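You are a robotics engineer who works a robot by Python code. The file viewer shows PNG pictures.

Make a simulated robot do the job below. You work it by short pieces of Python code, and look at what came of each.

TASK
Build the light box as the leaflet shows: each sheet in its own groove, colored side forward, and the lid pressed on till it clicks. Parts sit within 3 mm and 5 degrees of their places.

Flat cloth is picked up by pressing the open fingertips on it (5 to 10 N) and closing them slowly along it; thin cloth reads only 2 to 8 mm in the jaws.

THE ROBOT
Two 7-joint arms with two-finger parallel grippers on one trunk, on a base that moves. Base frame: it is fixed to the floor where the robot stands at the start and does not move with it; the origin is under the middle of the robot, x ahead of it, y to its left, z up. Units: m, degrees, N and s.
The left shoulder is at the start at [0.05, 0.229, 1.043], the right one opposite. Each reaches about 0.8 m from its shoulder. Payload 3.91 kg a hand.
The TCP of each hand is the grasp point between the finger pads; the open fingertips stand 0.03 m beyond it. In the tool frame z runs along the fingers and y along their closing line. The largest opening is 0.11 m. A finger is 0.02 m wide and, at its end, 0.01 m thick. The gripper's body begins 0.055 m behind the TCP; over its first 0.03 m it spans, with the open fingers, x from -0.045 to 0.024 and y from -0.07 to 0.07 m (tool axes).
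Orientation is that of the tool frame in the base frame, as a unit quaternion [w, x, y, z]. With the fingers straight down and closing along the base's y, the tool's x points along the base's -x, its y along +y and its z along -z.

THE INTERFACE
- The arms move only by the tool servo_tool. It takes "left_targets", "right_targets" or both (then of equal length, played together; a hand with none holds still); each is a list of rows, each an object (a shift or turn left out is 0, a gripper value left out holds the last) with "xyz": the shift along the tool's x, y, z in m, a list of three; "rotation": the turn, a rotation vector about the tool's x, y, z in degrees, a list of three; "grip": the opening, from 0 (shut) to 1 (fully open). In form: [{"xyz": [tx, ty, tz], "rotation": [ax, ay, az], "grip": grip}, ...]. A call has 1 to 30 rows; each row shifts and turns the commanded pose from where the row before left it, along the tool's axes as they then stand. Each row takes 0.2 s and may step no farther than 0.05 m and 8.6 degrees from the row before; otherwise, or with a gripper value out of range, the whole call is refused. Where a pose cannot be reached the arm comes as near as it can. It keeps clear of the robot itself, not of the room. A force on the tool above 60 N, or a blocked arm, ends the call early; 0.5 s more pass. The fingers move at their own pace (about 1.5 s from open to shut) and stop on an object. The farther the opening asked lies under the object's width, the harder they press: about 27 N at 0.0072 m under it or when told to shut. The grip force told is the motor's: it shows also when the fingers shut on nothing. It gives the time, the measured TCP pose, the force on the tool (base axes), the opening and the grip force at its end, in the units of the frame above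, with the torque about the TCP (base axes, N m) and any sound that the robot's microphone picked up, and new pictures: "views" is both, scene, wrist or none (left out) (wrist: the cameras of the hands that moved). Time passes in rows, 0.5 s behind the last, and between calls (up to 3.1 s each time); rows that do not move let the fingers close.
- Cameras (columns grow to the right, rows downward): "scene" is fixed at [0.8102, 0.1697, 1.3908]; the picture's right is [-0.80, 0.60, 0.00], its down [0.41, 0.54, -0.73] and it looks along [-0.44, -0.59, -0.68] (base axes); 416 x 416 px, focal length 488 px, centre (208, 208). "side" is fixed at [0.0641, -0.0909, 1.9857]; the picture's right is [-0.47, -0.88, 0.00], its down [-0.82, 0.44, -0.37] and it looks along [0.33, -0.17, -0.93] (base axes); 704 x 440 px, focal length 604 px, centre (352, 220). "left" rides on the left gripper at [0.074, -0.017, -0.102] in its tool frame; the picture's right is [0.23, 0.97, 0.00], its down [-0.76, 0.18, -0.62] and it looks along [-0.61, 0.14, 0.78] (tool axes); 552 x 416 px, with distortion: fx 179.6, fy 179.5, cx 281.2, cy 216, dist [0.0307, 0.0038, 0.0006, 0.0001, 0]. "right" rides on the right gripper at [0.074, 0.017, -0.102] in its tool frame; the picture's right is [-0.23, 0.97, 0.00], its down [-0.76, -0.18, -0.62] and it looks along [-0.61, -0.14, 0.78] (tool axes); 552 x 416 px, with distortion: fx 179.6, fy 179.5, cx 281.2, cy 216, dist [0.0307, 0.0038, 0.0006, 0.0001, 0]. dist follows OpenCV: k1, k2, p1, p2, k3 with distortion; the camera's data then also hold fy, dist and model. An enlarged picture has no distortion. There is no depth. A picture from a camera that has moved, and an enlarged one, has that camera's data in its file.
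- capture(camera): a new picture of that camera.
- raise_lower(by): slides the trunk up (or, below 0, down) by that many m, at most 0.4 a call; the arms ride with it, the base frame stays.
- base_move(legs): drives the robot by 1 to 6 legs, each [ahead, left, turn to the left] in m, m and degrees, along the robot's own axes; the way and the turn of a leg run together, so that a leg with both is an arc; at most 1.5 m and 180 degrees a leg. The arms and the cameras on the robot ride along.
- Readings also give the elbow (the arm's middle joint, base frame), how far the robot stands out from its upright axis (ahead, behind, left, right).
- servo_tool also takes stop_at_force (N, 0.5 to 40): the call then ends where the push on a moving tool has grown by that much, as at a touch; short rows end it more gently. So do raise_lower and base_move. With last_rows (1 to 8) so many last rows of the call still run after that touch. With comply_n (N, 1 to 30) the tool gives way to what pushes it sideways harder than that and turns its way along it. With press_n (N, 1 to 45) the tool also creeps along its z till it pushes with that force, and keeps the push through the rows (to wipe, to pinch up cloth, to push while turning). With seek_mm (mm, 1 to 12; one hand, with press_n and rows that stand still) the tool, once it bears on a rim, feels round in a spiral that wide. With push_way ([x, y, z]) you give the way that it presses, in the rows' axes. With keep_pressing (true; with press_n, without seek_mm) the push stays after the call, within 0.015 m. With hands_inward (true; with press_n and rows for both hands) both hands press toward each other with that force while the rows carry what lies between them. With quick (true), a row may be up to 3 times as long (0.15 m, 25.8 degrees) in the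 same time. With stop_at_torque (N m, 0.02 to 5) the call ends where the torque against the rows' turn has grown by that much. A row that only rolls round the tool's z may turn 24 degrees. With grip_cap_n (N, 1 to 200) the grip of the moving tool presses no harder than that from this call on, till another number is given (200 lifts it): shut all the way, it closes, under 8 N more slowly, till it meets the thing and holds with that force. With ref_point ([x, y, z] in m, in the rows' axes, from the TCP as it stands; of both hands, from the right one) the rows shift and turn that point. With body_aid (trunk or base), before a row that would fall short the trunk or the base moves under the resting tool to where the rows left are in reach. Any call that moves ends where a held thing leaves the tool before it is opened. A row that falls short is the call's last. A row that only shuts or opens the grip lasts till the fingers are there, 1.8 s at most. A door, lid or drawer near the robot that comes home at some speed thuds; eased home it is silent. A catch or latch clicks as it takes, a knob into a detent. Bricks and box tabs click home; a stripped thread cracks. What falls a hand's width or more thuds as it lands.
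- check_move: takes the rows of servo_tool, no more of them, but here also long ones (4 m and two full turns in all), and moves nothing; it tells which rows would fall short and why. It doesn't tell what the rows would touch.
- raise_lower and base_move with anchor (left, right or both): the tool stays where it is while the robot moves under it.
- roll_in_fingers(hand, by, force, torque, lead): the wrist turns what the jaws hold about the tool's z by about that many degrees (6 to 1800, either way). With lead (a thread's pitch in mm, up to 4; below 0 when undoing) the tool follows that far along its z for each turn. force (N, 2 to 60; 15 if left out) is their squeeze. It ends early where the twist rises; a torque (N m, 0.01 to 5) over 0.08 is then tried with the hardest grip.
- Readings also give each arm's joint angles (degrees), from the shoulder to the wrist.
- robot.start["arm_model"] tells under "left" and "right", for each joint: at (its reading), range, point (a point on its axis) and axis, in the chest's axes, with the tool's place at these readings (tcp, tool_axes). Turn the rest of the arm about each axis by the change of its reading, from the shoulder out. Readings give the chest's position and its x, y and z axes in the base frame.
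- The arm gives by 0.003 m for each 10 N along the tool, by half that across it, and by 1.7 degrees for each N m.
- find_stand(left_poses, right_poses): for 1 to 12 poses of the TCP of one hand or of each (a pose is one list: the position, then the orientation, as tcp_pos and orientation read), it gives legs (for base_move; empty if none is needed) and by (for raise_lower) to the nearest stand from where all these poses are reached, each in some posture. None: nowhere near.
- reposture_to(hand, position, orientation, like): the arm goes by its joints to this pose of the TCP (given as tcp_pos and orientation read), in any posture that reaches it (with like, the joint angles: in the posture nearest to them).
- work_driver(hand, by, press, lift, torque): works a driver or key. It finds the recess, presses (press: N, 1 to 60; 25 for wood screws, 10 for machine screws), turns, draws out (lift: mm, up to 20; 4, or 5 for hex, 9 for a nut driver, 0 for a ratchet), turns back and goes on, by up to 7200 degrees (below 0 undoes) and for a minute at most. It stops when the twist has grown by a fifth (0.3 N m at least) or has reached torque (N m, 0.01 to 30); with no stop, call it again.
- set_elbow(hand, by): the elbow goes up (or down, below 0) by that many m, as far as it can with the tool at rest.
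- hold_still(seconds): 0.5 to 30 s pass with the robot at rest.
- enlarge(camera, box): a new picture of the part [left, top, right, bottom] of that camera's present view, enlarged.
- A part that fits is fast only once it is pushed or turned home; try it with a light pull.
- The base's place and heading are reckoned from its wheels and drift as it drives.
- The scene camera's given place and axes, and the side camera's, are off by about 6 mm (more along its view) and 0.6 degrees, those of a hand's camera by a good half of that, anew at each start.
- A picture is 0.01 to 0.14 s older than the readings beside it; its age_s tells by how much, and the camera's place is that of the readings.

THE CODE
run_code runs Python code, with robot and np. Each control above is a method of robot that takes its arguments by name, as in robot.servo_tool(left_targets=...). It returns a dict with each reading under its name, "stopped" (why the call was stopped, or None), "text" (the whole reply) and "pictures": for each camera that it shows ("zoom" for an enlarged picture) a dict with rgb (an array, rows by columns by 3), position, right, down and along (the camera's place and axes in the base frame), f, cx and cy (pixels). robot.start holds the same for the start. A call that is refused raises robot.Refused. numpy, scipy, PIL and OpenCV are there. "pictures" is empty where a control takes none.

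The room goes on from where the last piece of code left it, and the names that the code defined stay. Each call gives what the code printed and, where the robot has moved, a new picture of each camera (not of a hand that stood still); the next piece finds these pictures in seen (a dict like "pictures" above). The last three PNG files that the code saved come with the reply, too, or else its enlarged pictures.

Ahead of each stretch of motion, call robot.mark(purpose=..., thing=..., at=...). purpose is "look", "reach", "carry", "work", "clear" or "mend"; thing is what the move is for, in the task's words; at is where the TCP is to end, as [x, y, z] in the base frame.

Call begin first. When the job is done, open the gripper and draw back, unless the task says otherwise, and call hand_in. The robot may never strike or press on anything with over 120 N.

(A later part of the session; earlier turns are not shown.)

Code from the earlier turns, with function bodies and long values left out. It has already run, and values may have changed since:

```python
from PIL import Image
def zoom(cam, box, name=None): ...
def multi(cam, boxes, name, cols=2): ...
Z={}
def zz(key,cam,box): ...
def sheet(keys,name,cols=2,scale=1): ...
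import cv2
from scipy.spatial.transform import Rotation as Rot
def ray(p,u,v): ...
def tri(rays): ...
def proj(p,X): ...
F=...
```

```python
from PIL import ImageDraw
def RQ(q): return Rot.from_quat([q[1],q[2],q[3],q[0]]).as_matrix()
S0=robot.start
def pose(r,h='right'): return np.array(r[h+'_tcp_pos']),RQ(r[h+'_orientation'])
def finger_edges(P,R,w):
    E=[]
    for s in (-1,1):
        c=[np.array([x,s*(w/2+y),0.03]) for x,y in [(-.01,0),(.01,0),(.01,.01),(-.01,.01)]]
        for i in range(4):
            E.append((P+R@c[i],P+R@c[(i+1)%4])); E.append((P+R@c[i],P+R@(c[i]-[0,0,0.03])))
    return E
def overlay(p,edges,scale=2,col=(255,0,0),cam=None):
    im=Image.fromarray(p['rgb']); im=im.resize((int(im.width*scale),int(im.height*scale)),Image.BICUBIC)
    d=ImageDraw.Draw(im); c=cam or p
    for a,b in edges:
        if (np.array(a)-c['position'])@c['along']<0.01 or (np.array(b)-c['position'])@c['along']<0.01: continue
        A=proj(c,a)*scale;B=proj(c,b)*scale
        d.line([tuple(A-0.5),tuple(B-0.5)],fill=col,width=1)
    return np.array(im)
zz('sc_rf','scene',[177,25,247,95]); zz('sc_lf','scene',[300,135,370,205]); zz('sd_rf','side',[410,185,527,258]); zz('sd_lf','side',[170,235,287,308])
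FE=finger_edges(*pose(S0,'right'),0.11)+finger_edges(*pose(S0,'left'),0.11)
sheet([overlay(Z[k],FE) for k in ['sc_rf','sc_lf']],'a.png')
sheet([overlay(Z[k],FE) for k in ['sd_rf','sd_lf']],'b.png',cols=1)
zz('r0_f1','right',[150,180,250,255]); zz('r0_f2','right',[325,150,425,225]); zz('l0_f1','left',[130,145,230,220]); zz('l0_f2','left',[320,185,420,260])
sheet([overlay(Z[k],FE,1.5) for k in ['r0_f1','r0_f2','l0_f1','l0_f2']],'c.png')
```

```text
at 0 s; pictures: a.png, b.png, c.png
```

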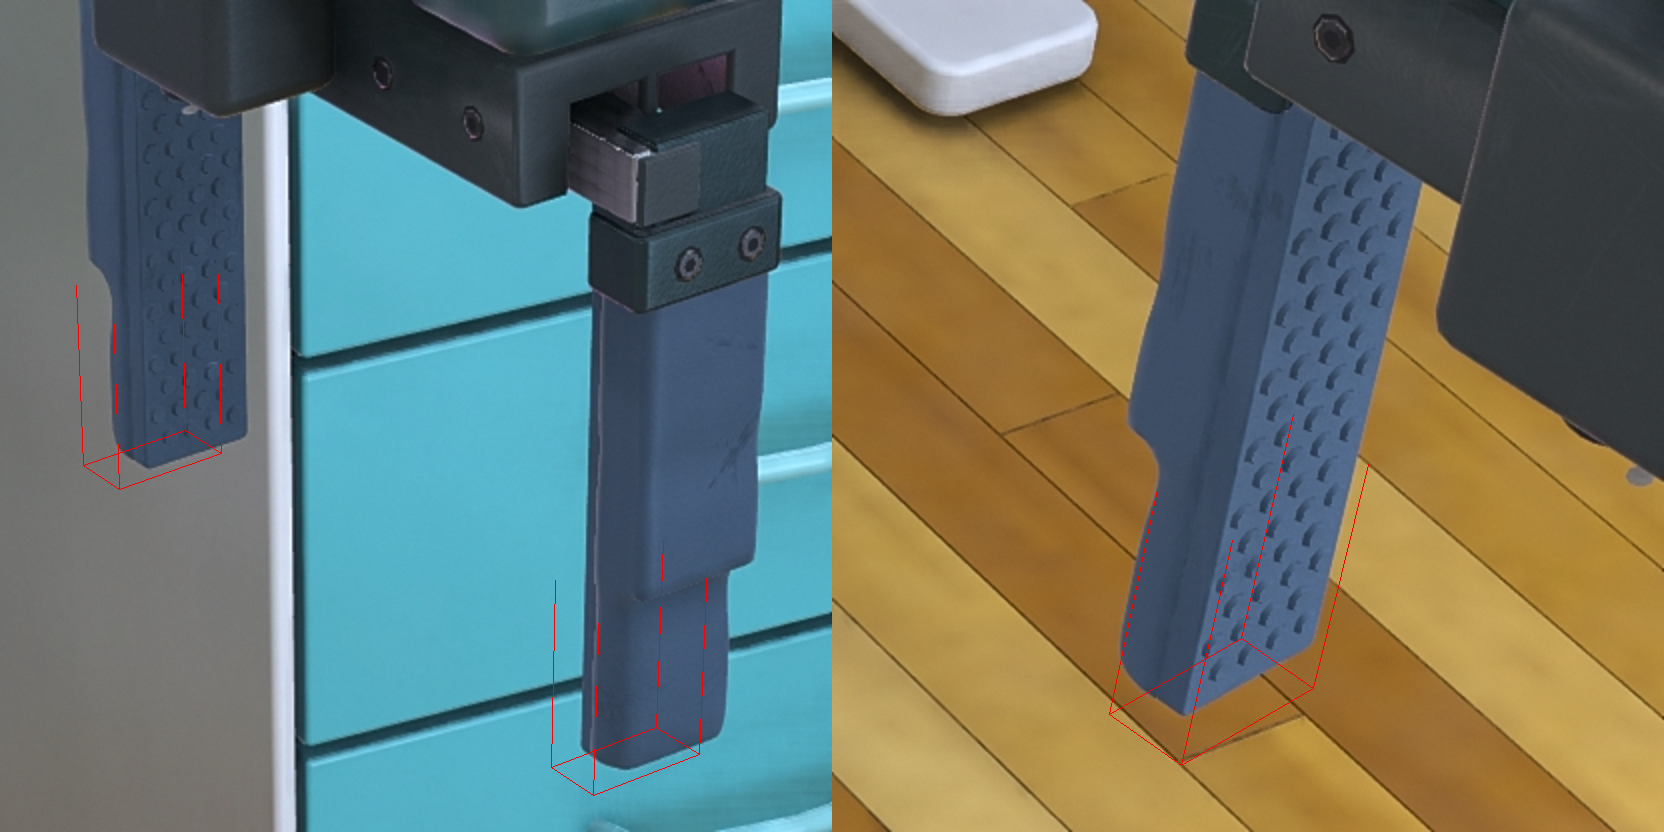

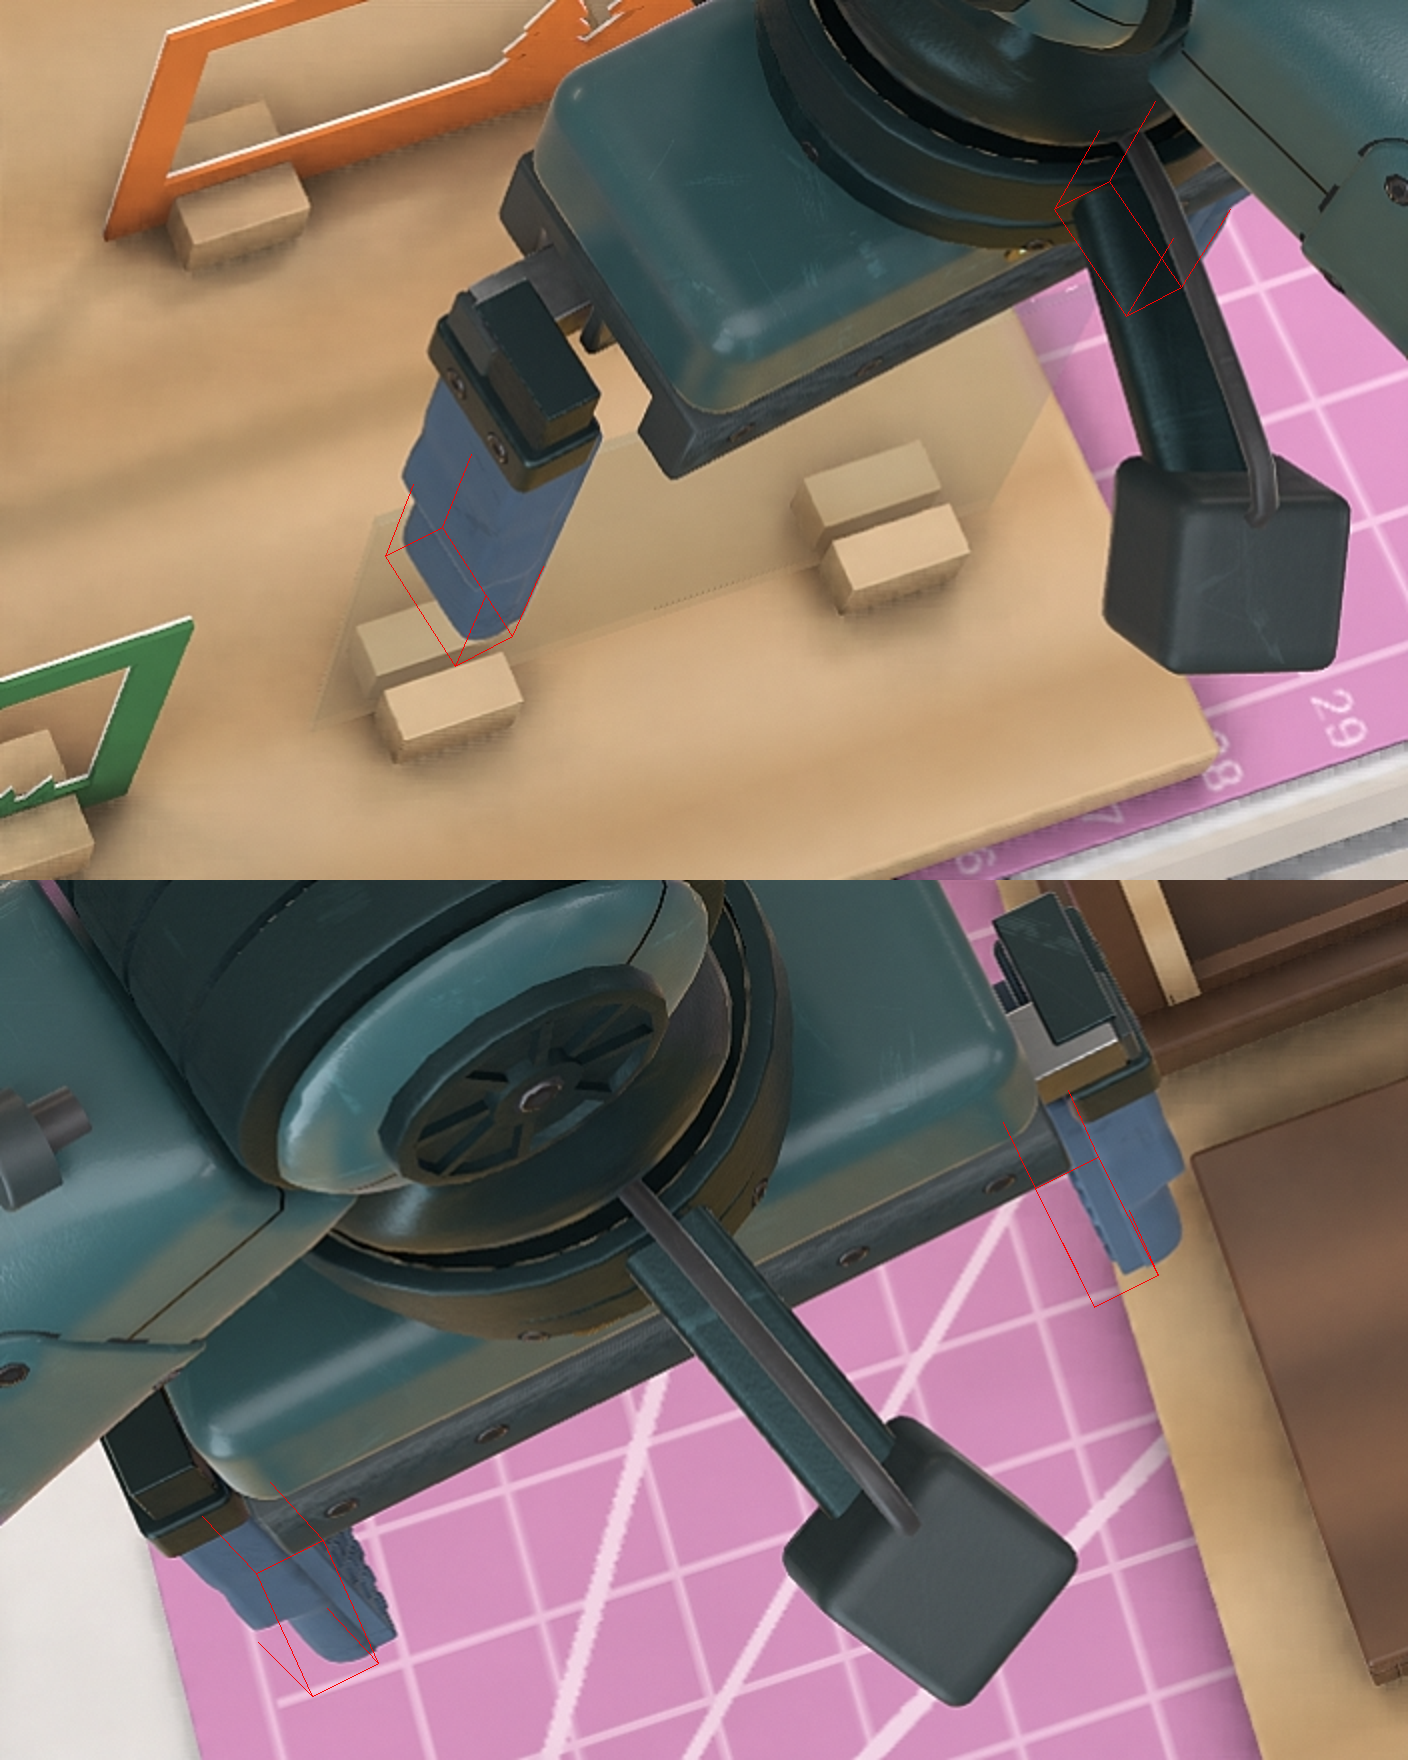

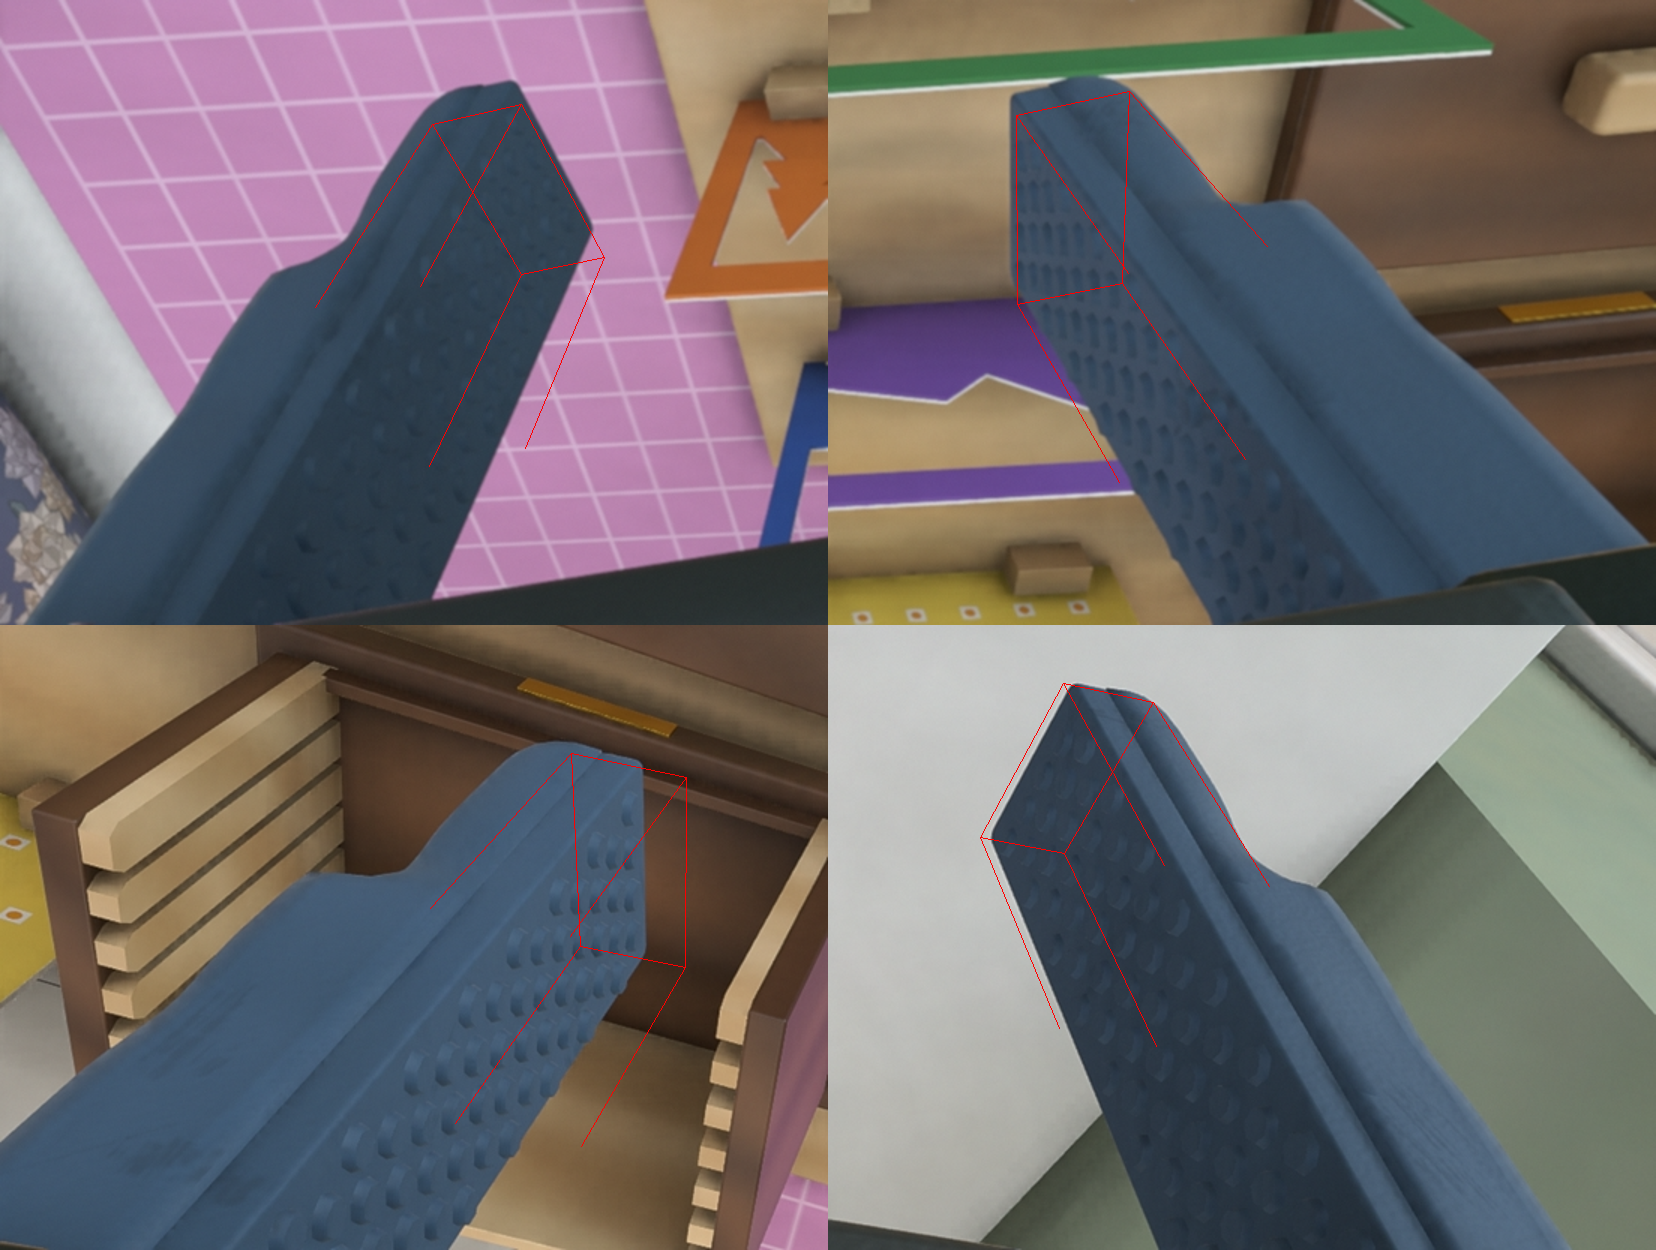

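```python
zz('sd_Y','side',[310,135,427,208]); zz('sd_B','side',[385,122,502,195]); zz('sd_G','side',[330,200,447,273])
sheet(['sd_Y','sd_B'],'a.png',cols=1,scale=2)
zz('sd_lid','side',[255,228,372,301])
sheet(['sd_G','sd_lid'],'b.png',cols=1,scale=2)
zz('sc_BO','scene',[65,132,155,222]); zz('sc_Y','scene',[70,198,170,298]); zz('sc_PG','scene',[150,165,245,260]); zz('sc_lid','scene',[192,245,302,355])
sheet(['sc_BO','sc_Y','sc_PG','sc_lid'],'c.png',scale=2)
```

```text
at 0 s; pictures: a.png, b.png, c.png
```

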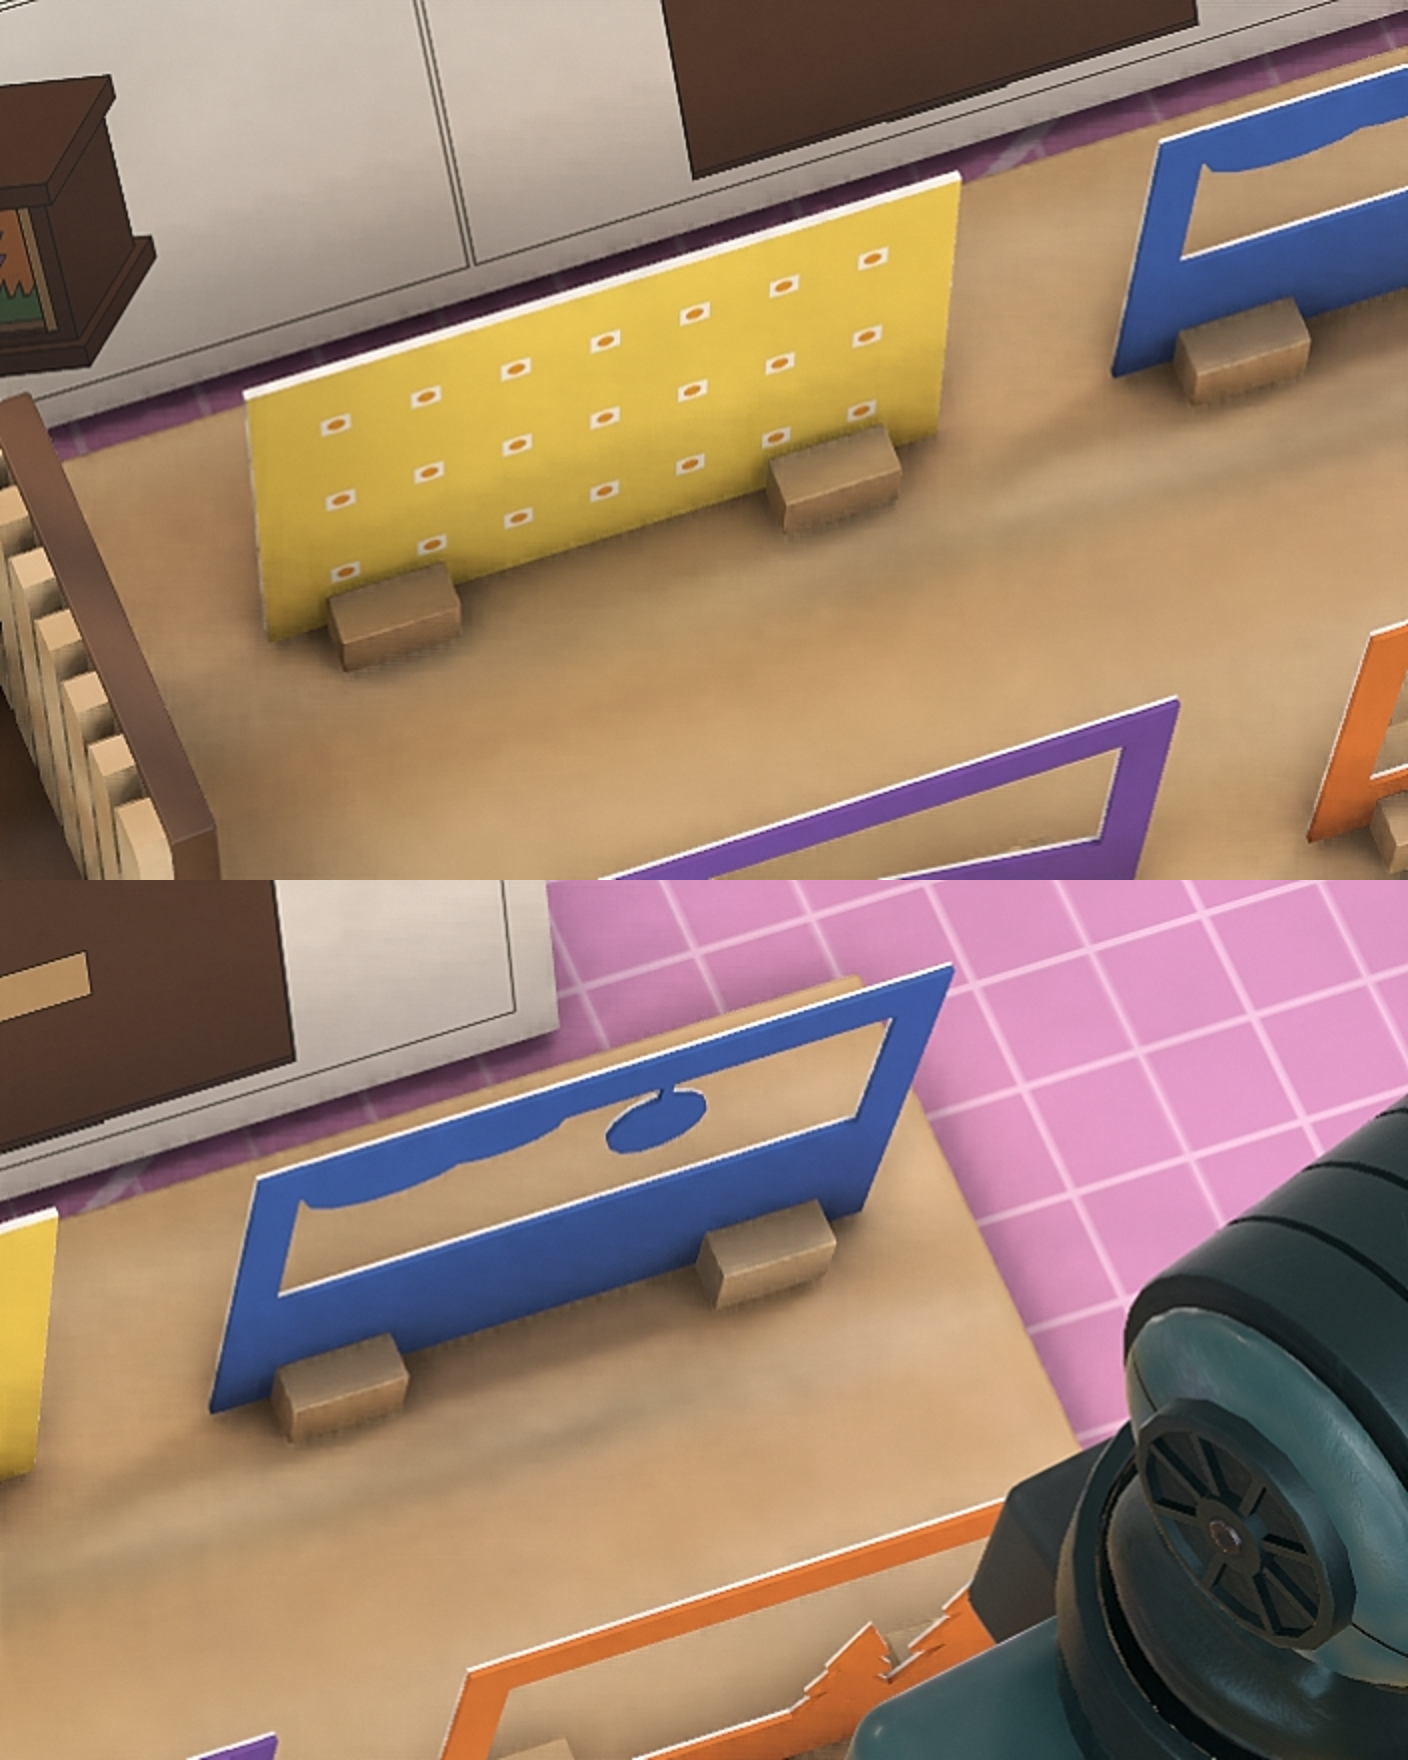

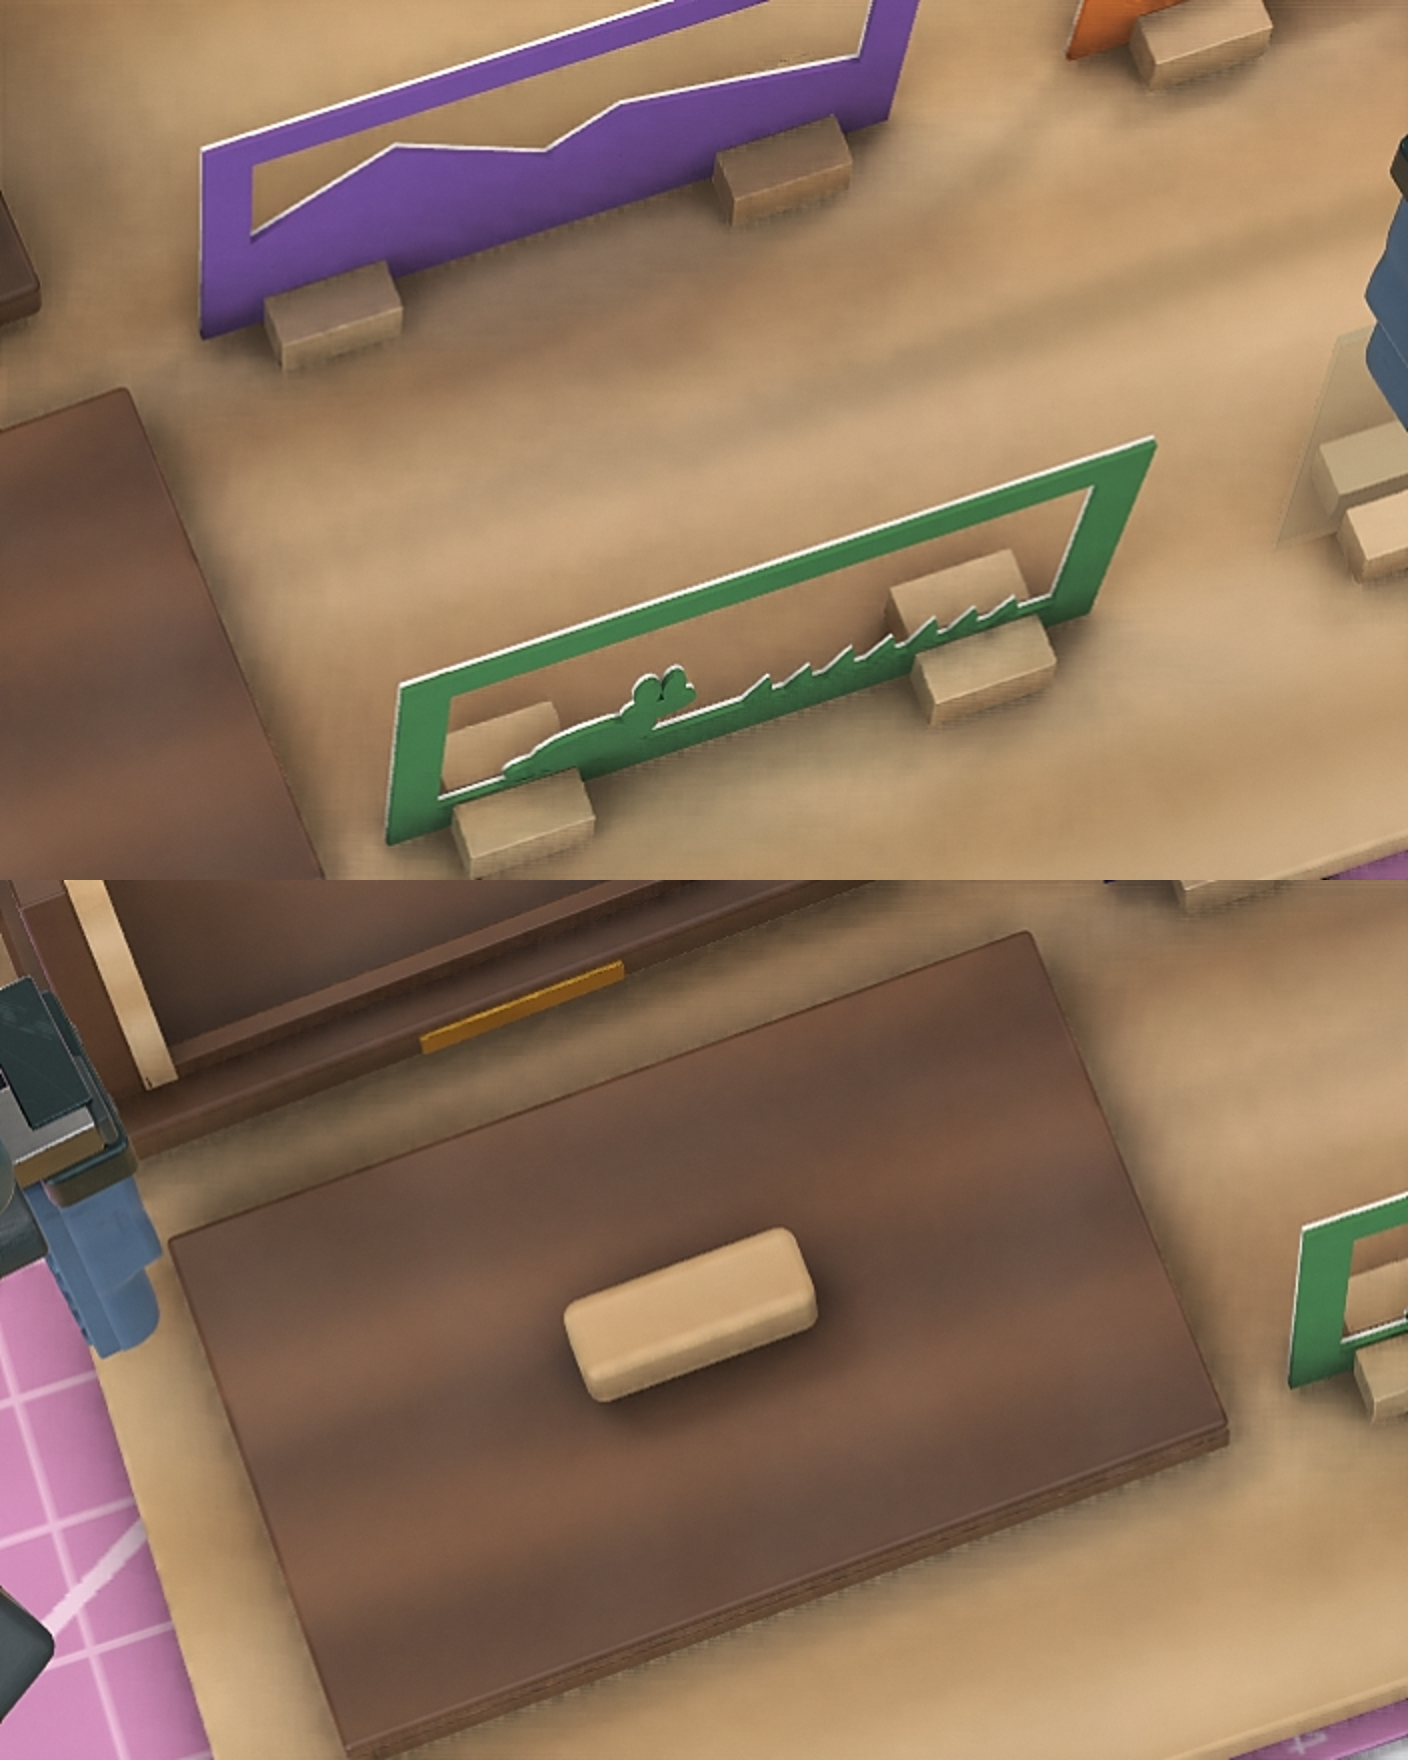

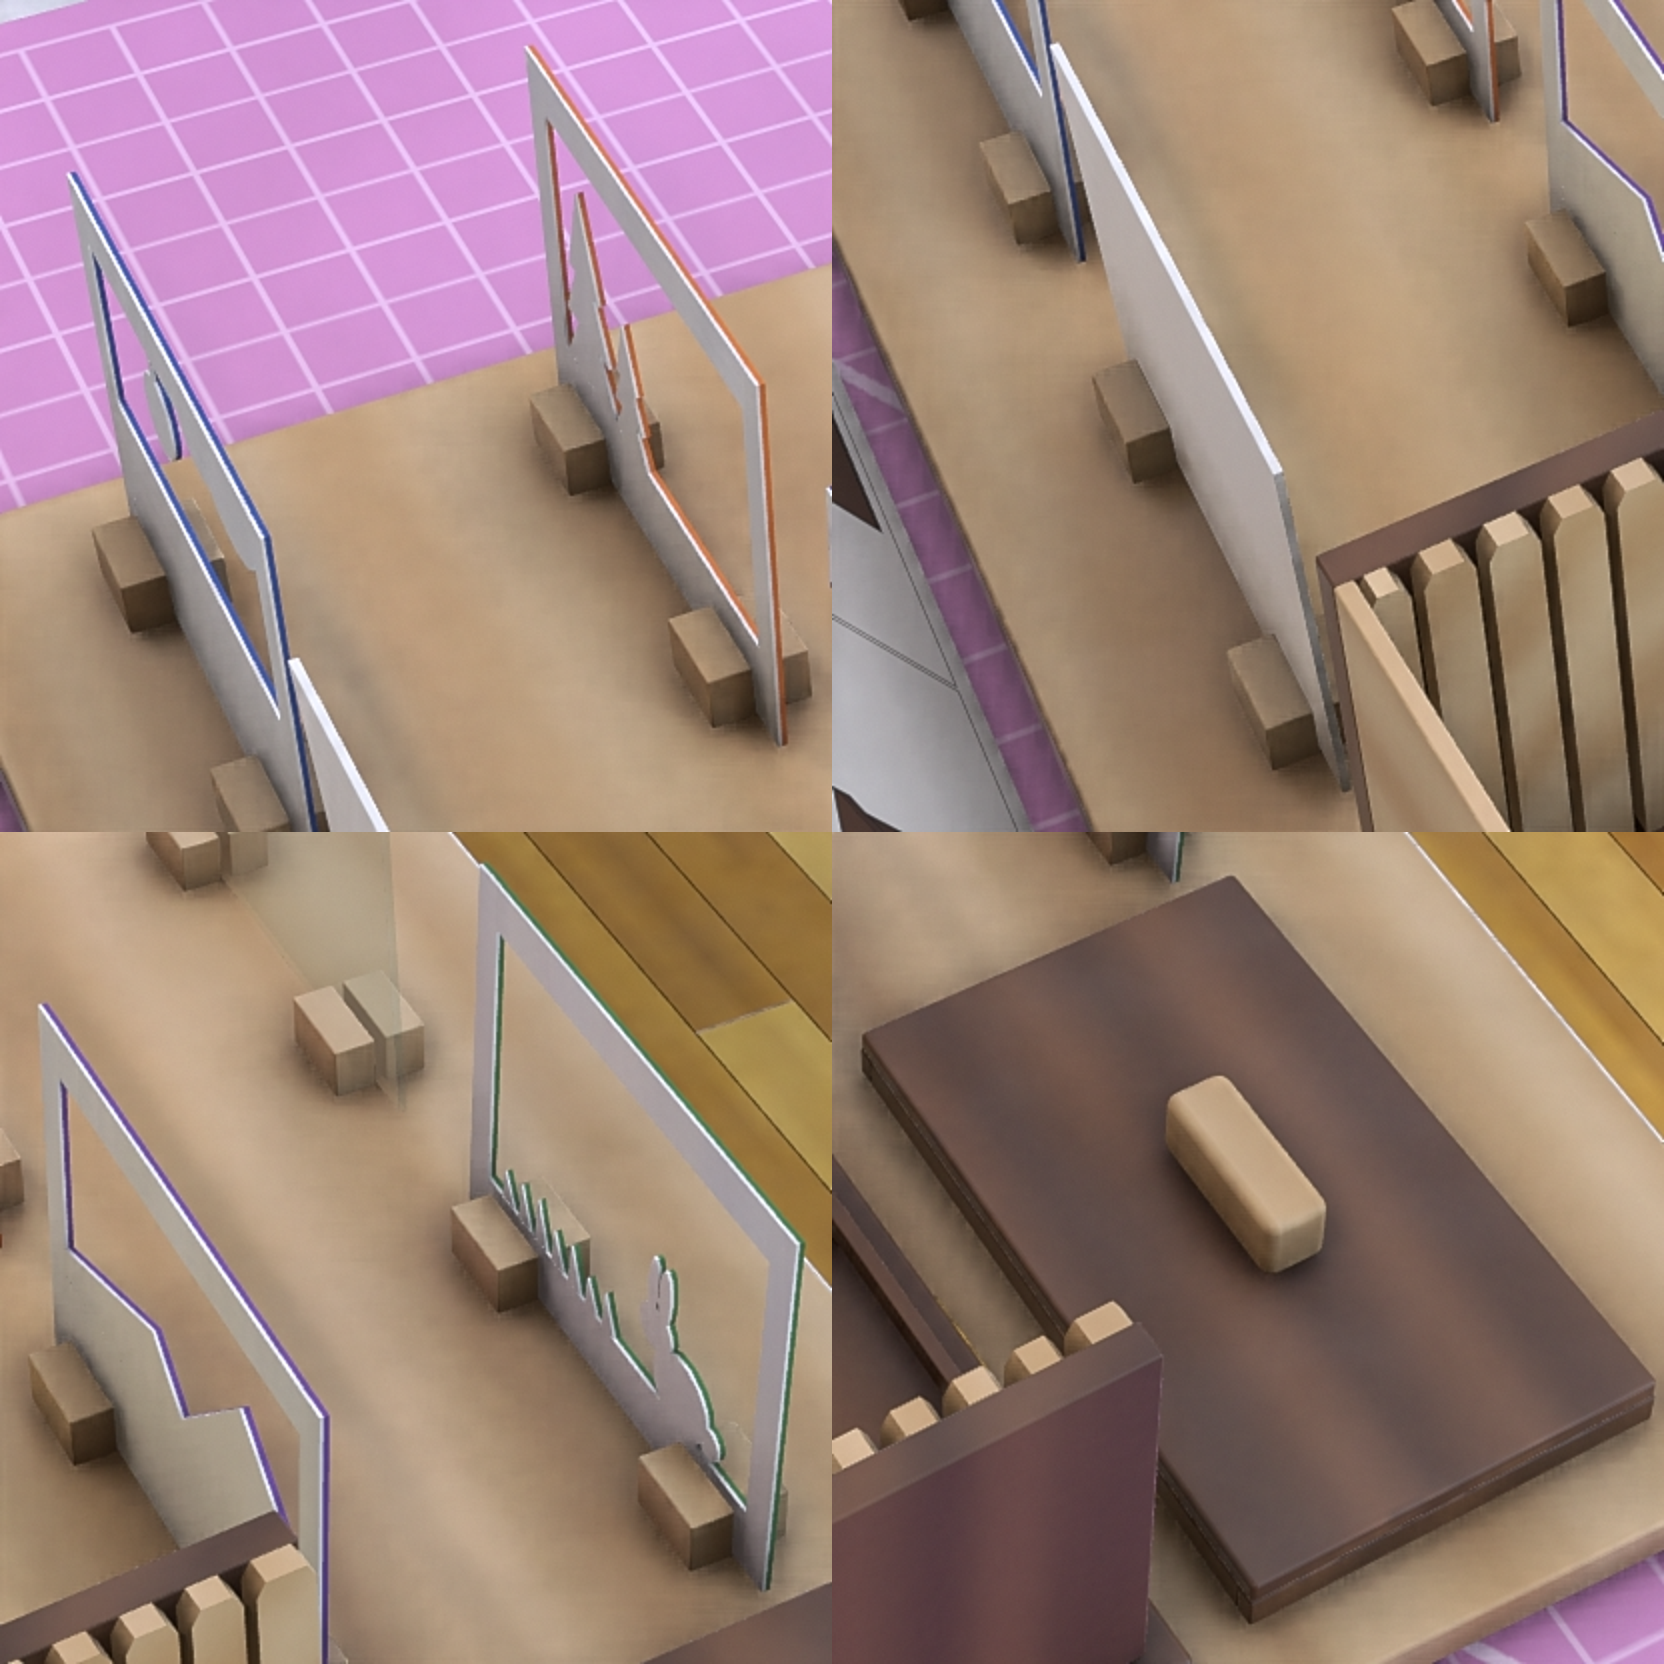

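```python
from scipy.optimize import least_squares
def camname(k): return {'sd':'side','sc':'scene'}.get(k[:2]) or ('left' if k[0]=='l' else 'right')
POSES={'r0':pose(S0,'right'),'l0':pose(S0,'left')}
OBS=[]  # (point, pic, u, v, sigma_px)
def add(pic,scale,off=(0,0),sig=1.0,**pts):
    for n,(u,v) in pts.items(): OBS.append((n,pic,(u-off[0])/scale,(v-off[1])/scale,sig))
add('sd_R',2,RBO=(631,92),RFO=(817,525),RFI=(774,541),RBI=(587,106),Y_TL=(846,94),P_TL=(1044,631),Y_BL=(869,339),P_BL=(1043,819),PlFR=(883,766))
add('sd_L',2,LBO=(273,132),LBI=(317,117),LFO=(441,583),LFI=(486,568),PlBL=(323,331),RibLb=(570,764),RibRb=(1277,495))
add('sc_R',2,(832,0),RBO=(869,357),RFO=(1502,88),RFI=(1533,130),RBI=(893,400))
add('sc_L',2,(0,832),LBO=(88,1473),LBI=(49,1414),LFO=(781,1120),LFI=(741,1068))
add('sc_box',2,PlBL=(352,798),PlBR=(103,364),PlFL=(673,622))
add('sd_Y',2,Y_TR=(959,176),B_TL=(1159,143),B_BL=(1113,376),P_TR=(1178,699),O_TL=(1370,634),O_BL=(1309,840))
add('sd_B',2,(0,880),B_TR=(953,966))
add('sd_G',2,G_TL=(400,686),G_TR=(1155,439),G_BL=(387,844),C_TL=(1337,341),C_BL=(1277,548))
add('sd_lid',2,(0,880),D_BR=(1030,931),D_FR=(1228,1421),D_BL=(169,1240),D_FL=(349,1746))
add('sc_BO',2,B_TR=(72,173),B_TL=(266,538),O_TR=(529,47),O_TL=(760,386),O_BL=(783,745),Y_TR=(295,660))
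add('sc_Y',2,(832,0),Y_TL=(1277,472),Y_BL=(1346,790),B_BL=(1082,262))
add('sc_PG',2,(0,832),P_TR=(43,1004),P_TL=(324,1417),G_TR=(484,864),G_TL=(801,1245),G_BL=(766,1589),C_BL=(402,1108))
add('sc_lid',2,(832,832),D_BR=(862,1037),D_FR=(1231,875),D_BL=(1254,1589),D_FL=(1656,1382))
add('l0_f1',1.5,(0,625),RFO=(33,806),RFI=(77,818),LFO=(786,1020),LFI=(752,1011))
add('l0_box',1.5,LBO=(584,601),LBI=(561,595),P_BL=(180,33),D_BR=(213,35),D_BL=(692,197),Y_TL=(27,414),PlFR=(240,112),PlFL=(700,256))
add('l0_sh',1.5,(828,0),P_TR=(844,321),P_TL=(1175,437),G_TL=(1140,203),G_BL=(1274,210),Y_TR=(934,528),D_FR=(1290,210),D_FL=(1593,330),B_BL=(1013,443),O_BL=(960,277))
add('r0_sh',1.5,(0,625),G_TR=(434,823),G_TL=(771,802),O_TR=(84,1037),O_TL=(348,1024),P_TR=(421,1021))
add('r0_f1',1.5,O_TR=(665,299)); add('r0_f2',1.5,(828,0),G_TL=(1492,50))
add('r0_box',1.5,(828,625),LFO=(1445,1089),D_FL=(1403,705),D_FR=(999,742))
FOBS=[] # (posekey, toolpoint(sx, sy, w), pic,u,v,sig)
def addf(pk,pic,scale,off,lst,w=0.11,sig=1.5):
    for sx,sy,u,v in lst: FOBS.append((pk,(sx,sy,w),pic,(u-off[0])/scale,(v-off[1])/scale,sig))
addf('r0','r0_f1',1.5,(0,0),[(1,-1,514,79),(-1,-1,594,229)]); addf('r0','r0_f2',1.5,(828,0),[(1,1,1010,94),(-1,1,1011,277)])
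addf('l0','l0_f1',1.5,(0,625),[(1,-1,642,761),(-1,-1,645,952)]); addf('l0','l0_f2',1.5,(828,625),[(1,1,1073,682),(-1,1,990,836)])
addf('r0','sc_rf',2,(0,0),[(-1,-1,149,470),(1,-1,247,437),(-1,1,582,750)]); addf('l0','sc_lf',2,(832,0),[(-1,-1,1185,717),(1,-1,1314,646)])
addf('l0','sd_lf',2,(0,880),[(1,-1,1118,1275),(1,1,398,1636)])
CAMS=['side','scene','left','right']
SOL={}
def corr(k,sol=None,p=None):
    sol=sol or SOL; p=p or Z[k]
    R=np.array([p['right'],p['down'],p['along']]).T; c=sol.get('cam_'+camname(k),np.zeros(6))
    pos=np.array(p['position'])+R@c[:3]; R=R@Rot.from_rotvec(c[3:]).as_matrix()
    pk=k.split('_')[0]
    if 'pose_'+pk in sol:
        e=sol['pose_'+pk]; P=POSES[pk][0]; dR=Rot.from_rotvec(e[3:]).as_matrix()
        pos=P+e[:3]+dR@(pos-P); R=dR@R
    return dict(position=pos,right=R[:,0],down=R[:,1],along=R[:,2],f=p['f'],cx=p['cx'],cy=p['cy'],rgb=p['rgb'])
def BA(verbose=True,ps=(0.0005,0.1)):
    global SOL
    names=sorted({o[0] for o in OBS}); names=[n for n in names if len({o[1].split('_')[0] if o[1][0]!='s' else o[1][:2] for o in OBS if o[0]==n})>1]
    init={'cam_'+c:SOL.get('cam_'+c,np.zeros(6)) for c in CAMS}
    used={o[1].split('_')[0] for o in OBS}|{o[0] for o in FOBS}
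    for pk in POSES:
        if pk in used: init['pose_'+pk]=SOL.get('pose_'+pk,np.zeros(6))
    init['fing']=SOL.get('fing',np.array([0.01,0.0005,0.03]))
    for n in names: init[n]=tri([ray(corr(o[1]),o[2],o[3]) for o in OBS if o[0]==n])[0]
    keys=list(init); idx=np.cumsum([0]+[len(init[k]) for k in keys])
    un=lambda x:{k:x[idx[i]:idx[i+1]] for i,k in enumerate(keys)}
    pics={o[1] for o in OBS}|{o[2] for o in FOBS}
    def res(x,lab=False):
        s=un(x); C={k:corr(k,s) for k in pics}; r=[];L=[]
        for n,k,u,v,sg in OBS:
            if n in s: r+=list((proj(C[k],s[n])-[u,v])/sg); L+=[(n,k)]*2
        for pk,(sx,sy,w),k,u,v,sg in FOBS:
            P,R=POSES[pk]; e=s['pose_'+pk]; f=s['fing']
            X=P+e[:3]+Rot.from_rotvec(e[3:]).as_matrix()@R@np.array([sx*f[0],sy*(w/2+f[1]),f[2]])
            r+=list((proj(C[k],X)-[u,v])/sg); L+=[('fing',k,sx,sy)]*2
        for c in CAMS:
            m=1 if c[0]=='s' else 0.6
            r+=list(s['cam_'+c]/(m*np.array([.004,.004,.007,.007,.007,.007]))); L+=[c]*6
        for pk in POSES:
            if pk in used: r+=list(s['pose_'+pk]/np.array([ps[0]]*3+[np.radians(ps[1])]*3)); L+=[pk]*6
        r+=list((s['fing']-[0.01,0.0005,0.03])/[.0005,.0007,.0005]); L+=['f']*3
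        for grp in (['RBO','RBI','RFO','RFI','LBO','LBI','LFO','LFI'],[n for n in names if n[1:3]=='_T' and n[0]!='D'],[n for n in names if n[1:]=='_BL' and n[0]!='D'],[n for n in names if n[:2]=='D_']):
            z=np.array([s[n][2] for n in grp if n in s]); r+=list((z-z.mean())/0.0002); L+=['lvl']*len(z)
        return (np.array(r),L) if lab else np.array(r)
    x0=np.concatenate([init[k] for k in keys])
    o=least_squares(res,x0,x_scale=0.001,loss='soft_l1',f_scale=2)
    SOL=un(o.x); r,L=res(o.x,True); cov=np.linalg.inv(o.jac.T@o.jac); sd=un(np.sqrt(np.diag(cov)))
    print('rms',np.sqrt(np.mean(r**2)),[(l,round(v,1)) for l,v in zip(L,r) if abs(v)>2.2])
    if verbose:
        for k in keys: print(k,SOL[k],np.round(sd[k]*1000,1))
BA()
```

```text
rms 0.5102350556261568 []
cam_side [ 0.0004  0.0039 -0.0033  0.0004 -0.0026  0.0001] [2.3 2.1 2.1 1.8 1.9 1.5]
cam_scene [ 0.0038  0.0086  0.0002  0.0061 -0.0075 -0.0053] [1.3 1.2 1.7 1.5 1.6 1.4]
cam_left [ 0.0026  0.0006  0.0041  0.0021 -0.007  -0.0036] [0.4 0.5 0.6 2.3 2.1 1.4]
cam_right [ 0.0007  0.0028 -0.0022 -0.0011  0.0016 -0.0044] [0.4 0.5 0.7 2.5 2.2 1.5]
pose_r0 [-0.0001  0.0001 -0.0001  0.0001  0.0001 -0.0001] [0.5 0.5 0.4 1.5 1.6 1.5]
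pose_l0 [ 0.0002 -0.0002  0.0001 -0.0012 -0.     -0.    ] [0.5 0.5 0.4 1.7 1.6 1.5]
fing [0.0097 0.0009 0.03  ] [0.1 0.2 0.5]
B_BL [ 0.5783 -0.4976  0.7038] [0.8 1.  1.1]
B_TL [ 0.5751 -0.4969  0.8039] [0.7 0.9 0.8]
B_TR [ 0.5531 -0.6338  0.8039] [0.8 1.1 0.8]
C_BL [ 0.3699 -0.4652  0.7039] [0.7 0.8 1.1]
D_BL [ 0.5157 -0.1207  0.7165] [0.8 0.6 1. ]
D_BR [ 0.4952 -0.2885  0.7165] [0.7 0.7 1. ]
D_FL [ 0.4144 -0.1087  0.7165] [0.7 0.6 1. ]
D_FR [ 0.3936 -0.276   0.7165] [0.6 0.6 1. ]
G_BL [ 0.3977 -0.2912  0.7039] [0.6 0.6 1. ]
G_TL [ 0.395  -0.2905  0.8039] [0.5 0.5 0.8]
G_TR [ 0.3728 -0.4273  0.8039] [0.6 0.6 0.8]
LBI [ 0.6344 -0.1388  0.8212] [0.8 0.6 0.8]
LBO [ 0.6351 -0.1303  0.8211] [0.8 0.6 0.8]
LFI [ 0.5435 -0.1293  0.8211] [0.7 0.6 0.8]
LFO [ 0.5443 -0.1211  0.8211] [0.7 0.6 0.8]
O_BL [ 0.4743 -0.4812  0.7039] [0.7 0.9 1. ]
O_TL [ 0.4711 -0.4804  0.8039] [0.6 0.7 0.8]
O_TR [ 0.4493 -0.617   0.8039] [0.7 0.9 0.8]
P_BL [ 0.502  -0.3075  0.7039] [0.7 0.7 1.1]
P_TL [ 0.4985 -0.307   0.8039] [0.6 0.6 0.8]
P_TR [ 0.4764 -0.4438  0.8039] [0.6 0.7 0.8]
PlBL [ 0.6435 -0.1254  0.7192] [1.  0.8 1.3]
PlFL [ 0.5376 -0.1146  0.719 ] [0.8 0.7 1.4]
PlFR [ 0.5207 -0.2835  0.7179] [0.9 0.8 1.9]
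RBI [ 0.6206 -0.2794  0.8211] [0.7 0.7 0.8]
RBO [ 0.6195 -0.2876  0.8211] [0.7 0.7 0.8]
RFI [ 0.5291 -0.2701  0.821 ] [0.6 0.6 0.8]
RFO [ 0.5283 -0.2784  0.8211] [0.6 0.6 0.8]
Y_BL [ 0.6061 -0.3244  0.7039] [0.8 0.8 1. ]
Y_TL [ 0.6088 -0.3249  0.8039] [0.7 0.7 0.8]
Y_TR [ 0.5868 -0.461   0.8039] [0.7 0.8 0.8]
at 0 s; pictures: none, as the robot has not moved
```

```python
def boxframe():
    c=np.mean([SOL[n] for n in ['RBO','RBI','RFO','RFI','LBO','LBI','LFO','LFI']],0)
    v=sum(SOL['L'+a]-SOL['R'+a] for a in ['BO','BI','FO','FI']); u=sum(SOL[a+'B'+b]-SOL[a+'F'+b] for a in 'LR' for b in 'IO')
    d=np.array([v[1],-v[0]])*np.linalg.norm(v)+u[:2]*np.linalg.norm(u); yaw=np.arctan2(d[1],d[0])
    return c,yaw,Rot.from_euler('z',yaw).as_matrix()
BC,BY,BR=boxframe(); print(BC,np.degrees(BY))
tob=lambda X:(np.array(X)-BC)@BR
frb=lambda x:BC+BR@np.array(x,float)
for n in ['RBO','RBI','RFO','RFI','LBO','LBI','LFO','LFI','PlBL','PlFL','PlFR']: print(n,tob(SOL[n])*1000)
def T(*obs):
    x,e=tri([ray(corr(k),u,v) for k,u,v in obs]); return x,np.round(np.array(e)*1000,2)
for a,b in [((614,186),(1013,348)),((628,215),(1063,329)),((601,227),(1085,360)),((586,196),(1035,380)),((690,444),(1404,224)),((706,477),(1448,205))]:
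    x,e=T(('sd_R',a[0]/2,a[1]/2),('sc_R',(b[0]-832)/2,b[1]/2)); print(tob(x)*1000,e)
def rectify(k,O,U,V,ur,vr,res=0.0001,cam=None):
    c=cam or corr(k); us=np.arange(ur[0],ur[1],res)+res/2; vs=np.arange(vr[0],vr[1],res)+res/2
    X=np.array(O)+us[None,:,None]*np.array(U)+vs[:,None,None]*np.array(V)-c['position']
    z=X@c['along']; mx=c['cx']+c['f']*(X@c['right'])/z-0.5; my=c['cy']+c['f']*(X@c['down'])/z-0.5
    return cv2.remap(c['rgb'],mx.astype(np.float32),my.astype(np.float32),cv2.INTER_CUBIC),us,vs
def ticks(im,ur,vr,res=0.0001,step=0.005):
    im=Image.fromarray(im);d=ImageDraw.Draw(im)
    for u in np.arange(np.ceil(ur[0]/step)*step,ur[1],step):
        x=(u-ur[0])/res; d.line([(x,0),(x,12)],fill=(255,0,0)); d.text((x+2,12),'%d'%round(u*1000),fill=(255,255,0))
    for v in np.arange(np.ceil(vr[0]/step)*step,vr[1],step):
        y=(v-vr[0])/res; d.line([(0,y),(12,y)],fill=(255,0,0)); d.text((14,y-5),'%d'%round(v*1000),fill=(255,255,0))
    return np.array(im)
ur=(-.055,.055);vr=(-.01,.11)
im,us,vs=rectify('sc_R',frb([0,-0.0645,0]),BR[:,0],[0,0,-1],ur,vr)
Image.fromarray(ticks(im,ur,vr)).save('a.png')
ur=(-.09,.09);vr=(-.055,.055)
im,_,_=rectify('sd_L',frb([0,0,-0.002]),-BR[:,1],-BR[:,0],ur,vr)
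im2,_,_=rectify('sd_R',frb([0,0,-0.002]),-BR[:,1],-BR[:,0],ur,vr); im[:,900:]=im2[:,900:]
Image.fromarray(ticks(im,ur,vr)).save('b.png')
```

```text
[ 0.5818 -0.2044  0.8211] -5.754320633713055
RBO [ 45.7803 -79.0073  -0.0391]
RBI [ 46.1049 -70.7927  -0.0152]
RFO [-45.8685 -79.0527   0.0025]
RFI [-45.8803 -70.6462  -0.0836]
LBO [45.5532 79.0644  0.0553]
LBI [45.6806 70.5125  0.0618]
LFO [-45.7079  79.0516  -0.0052]
LFI [-45.6624  70.8703   0.0235]
PlBL [  53.3969   84.7859 -101.8692]
PlFL [ -53.0352   84.913  -102.1273]
PlFR [ -52.9306  -84.8591 -103.1532]
[ 29.384  -69.835    0.7694] [0.45 0.45]
[ 22.7575 -69.818    0.8241] [0.06 0.06]
[ 22.5005 -64.4476   0.1575] [0.18 0.18]
[ 29.3206 -64.2958   0.3331] [0.05 0.05]
[-23.0398 -63.8466   0.7102] [0.16 0.16]
[-29.7461 -64.2476   0.2016] [0.12 0.12]
at 0 s; pictures: a.png, b.png
```

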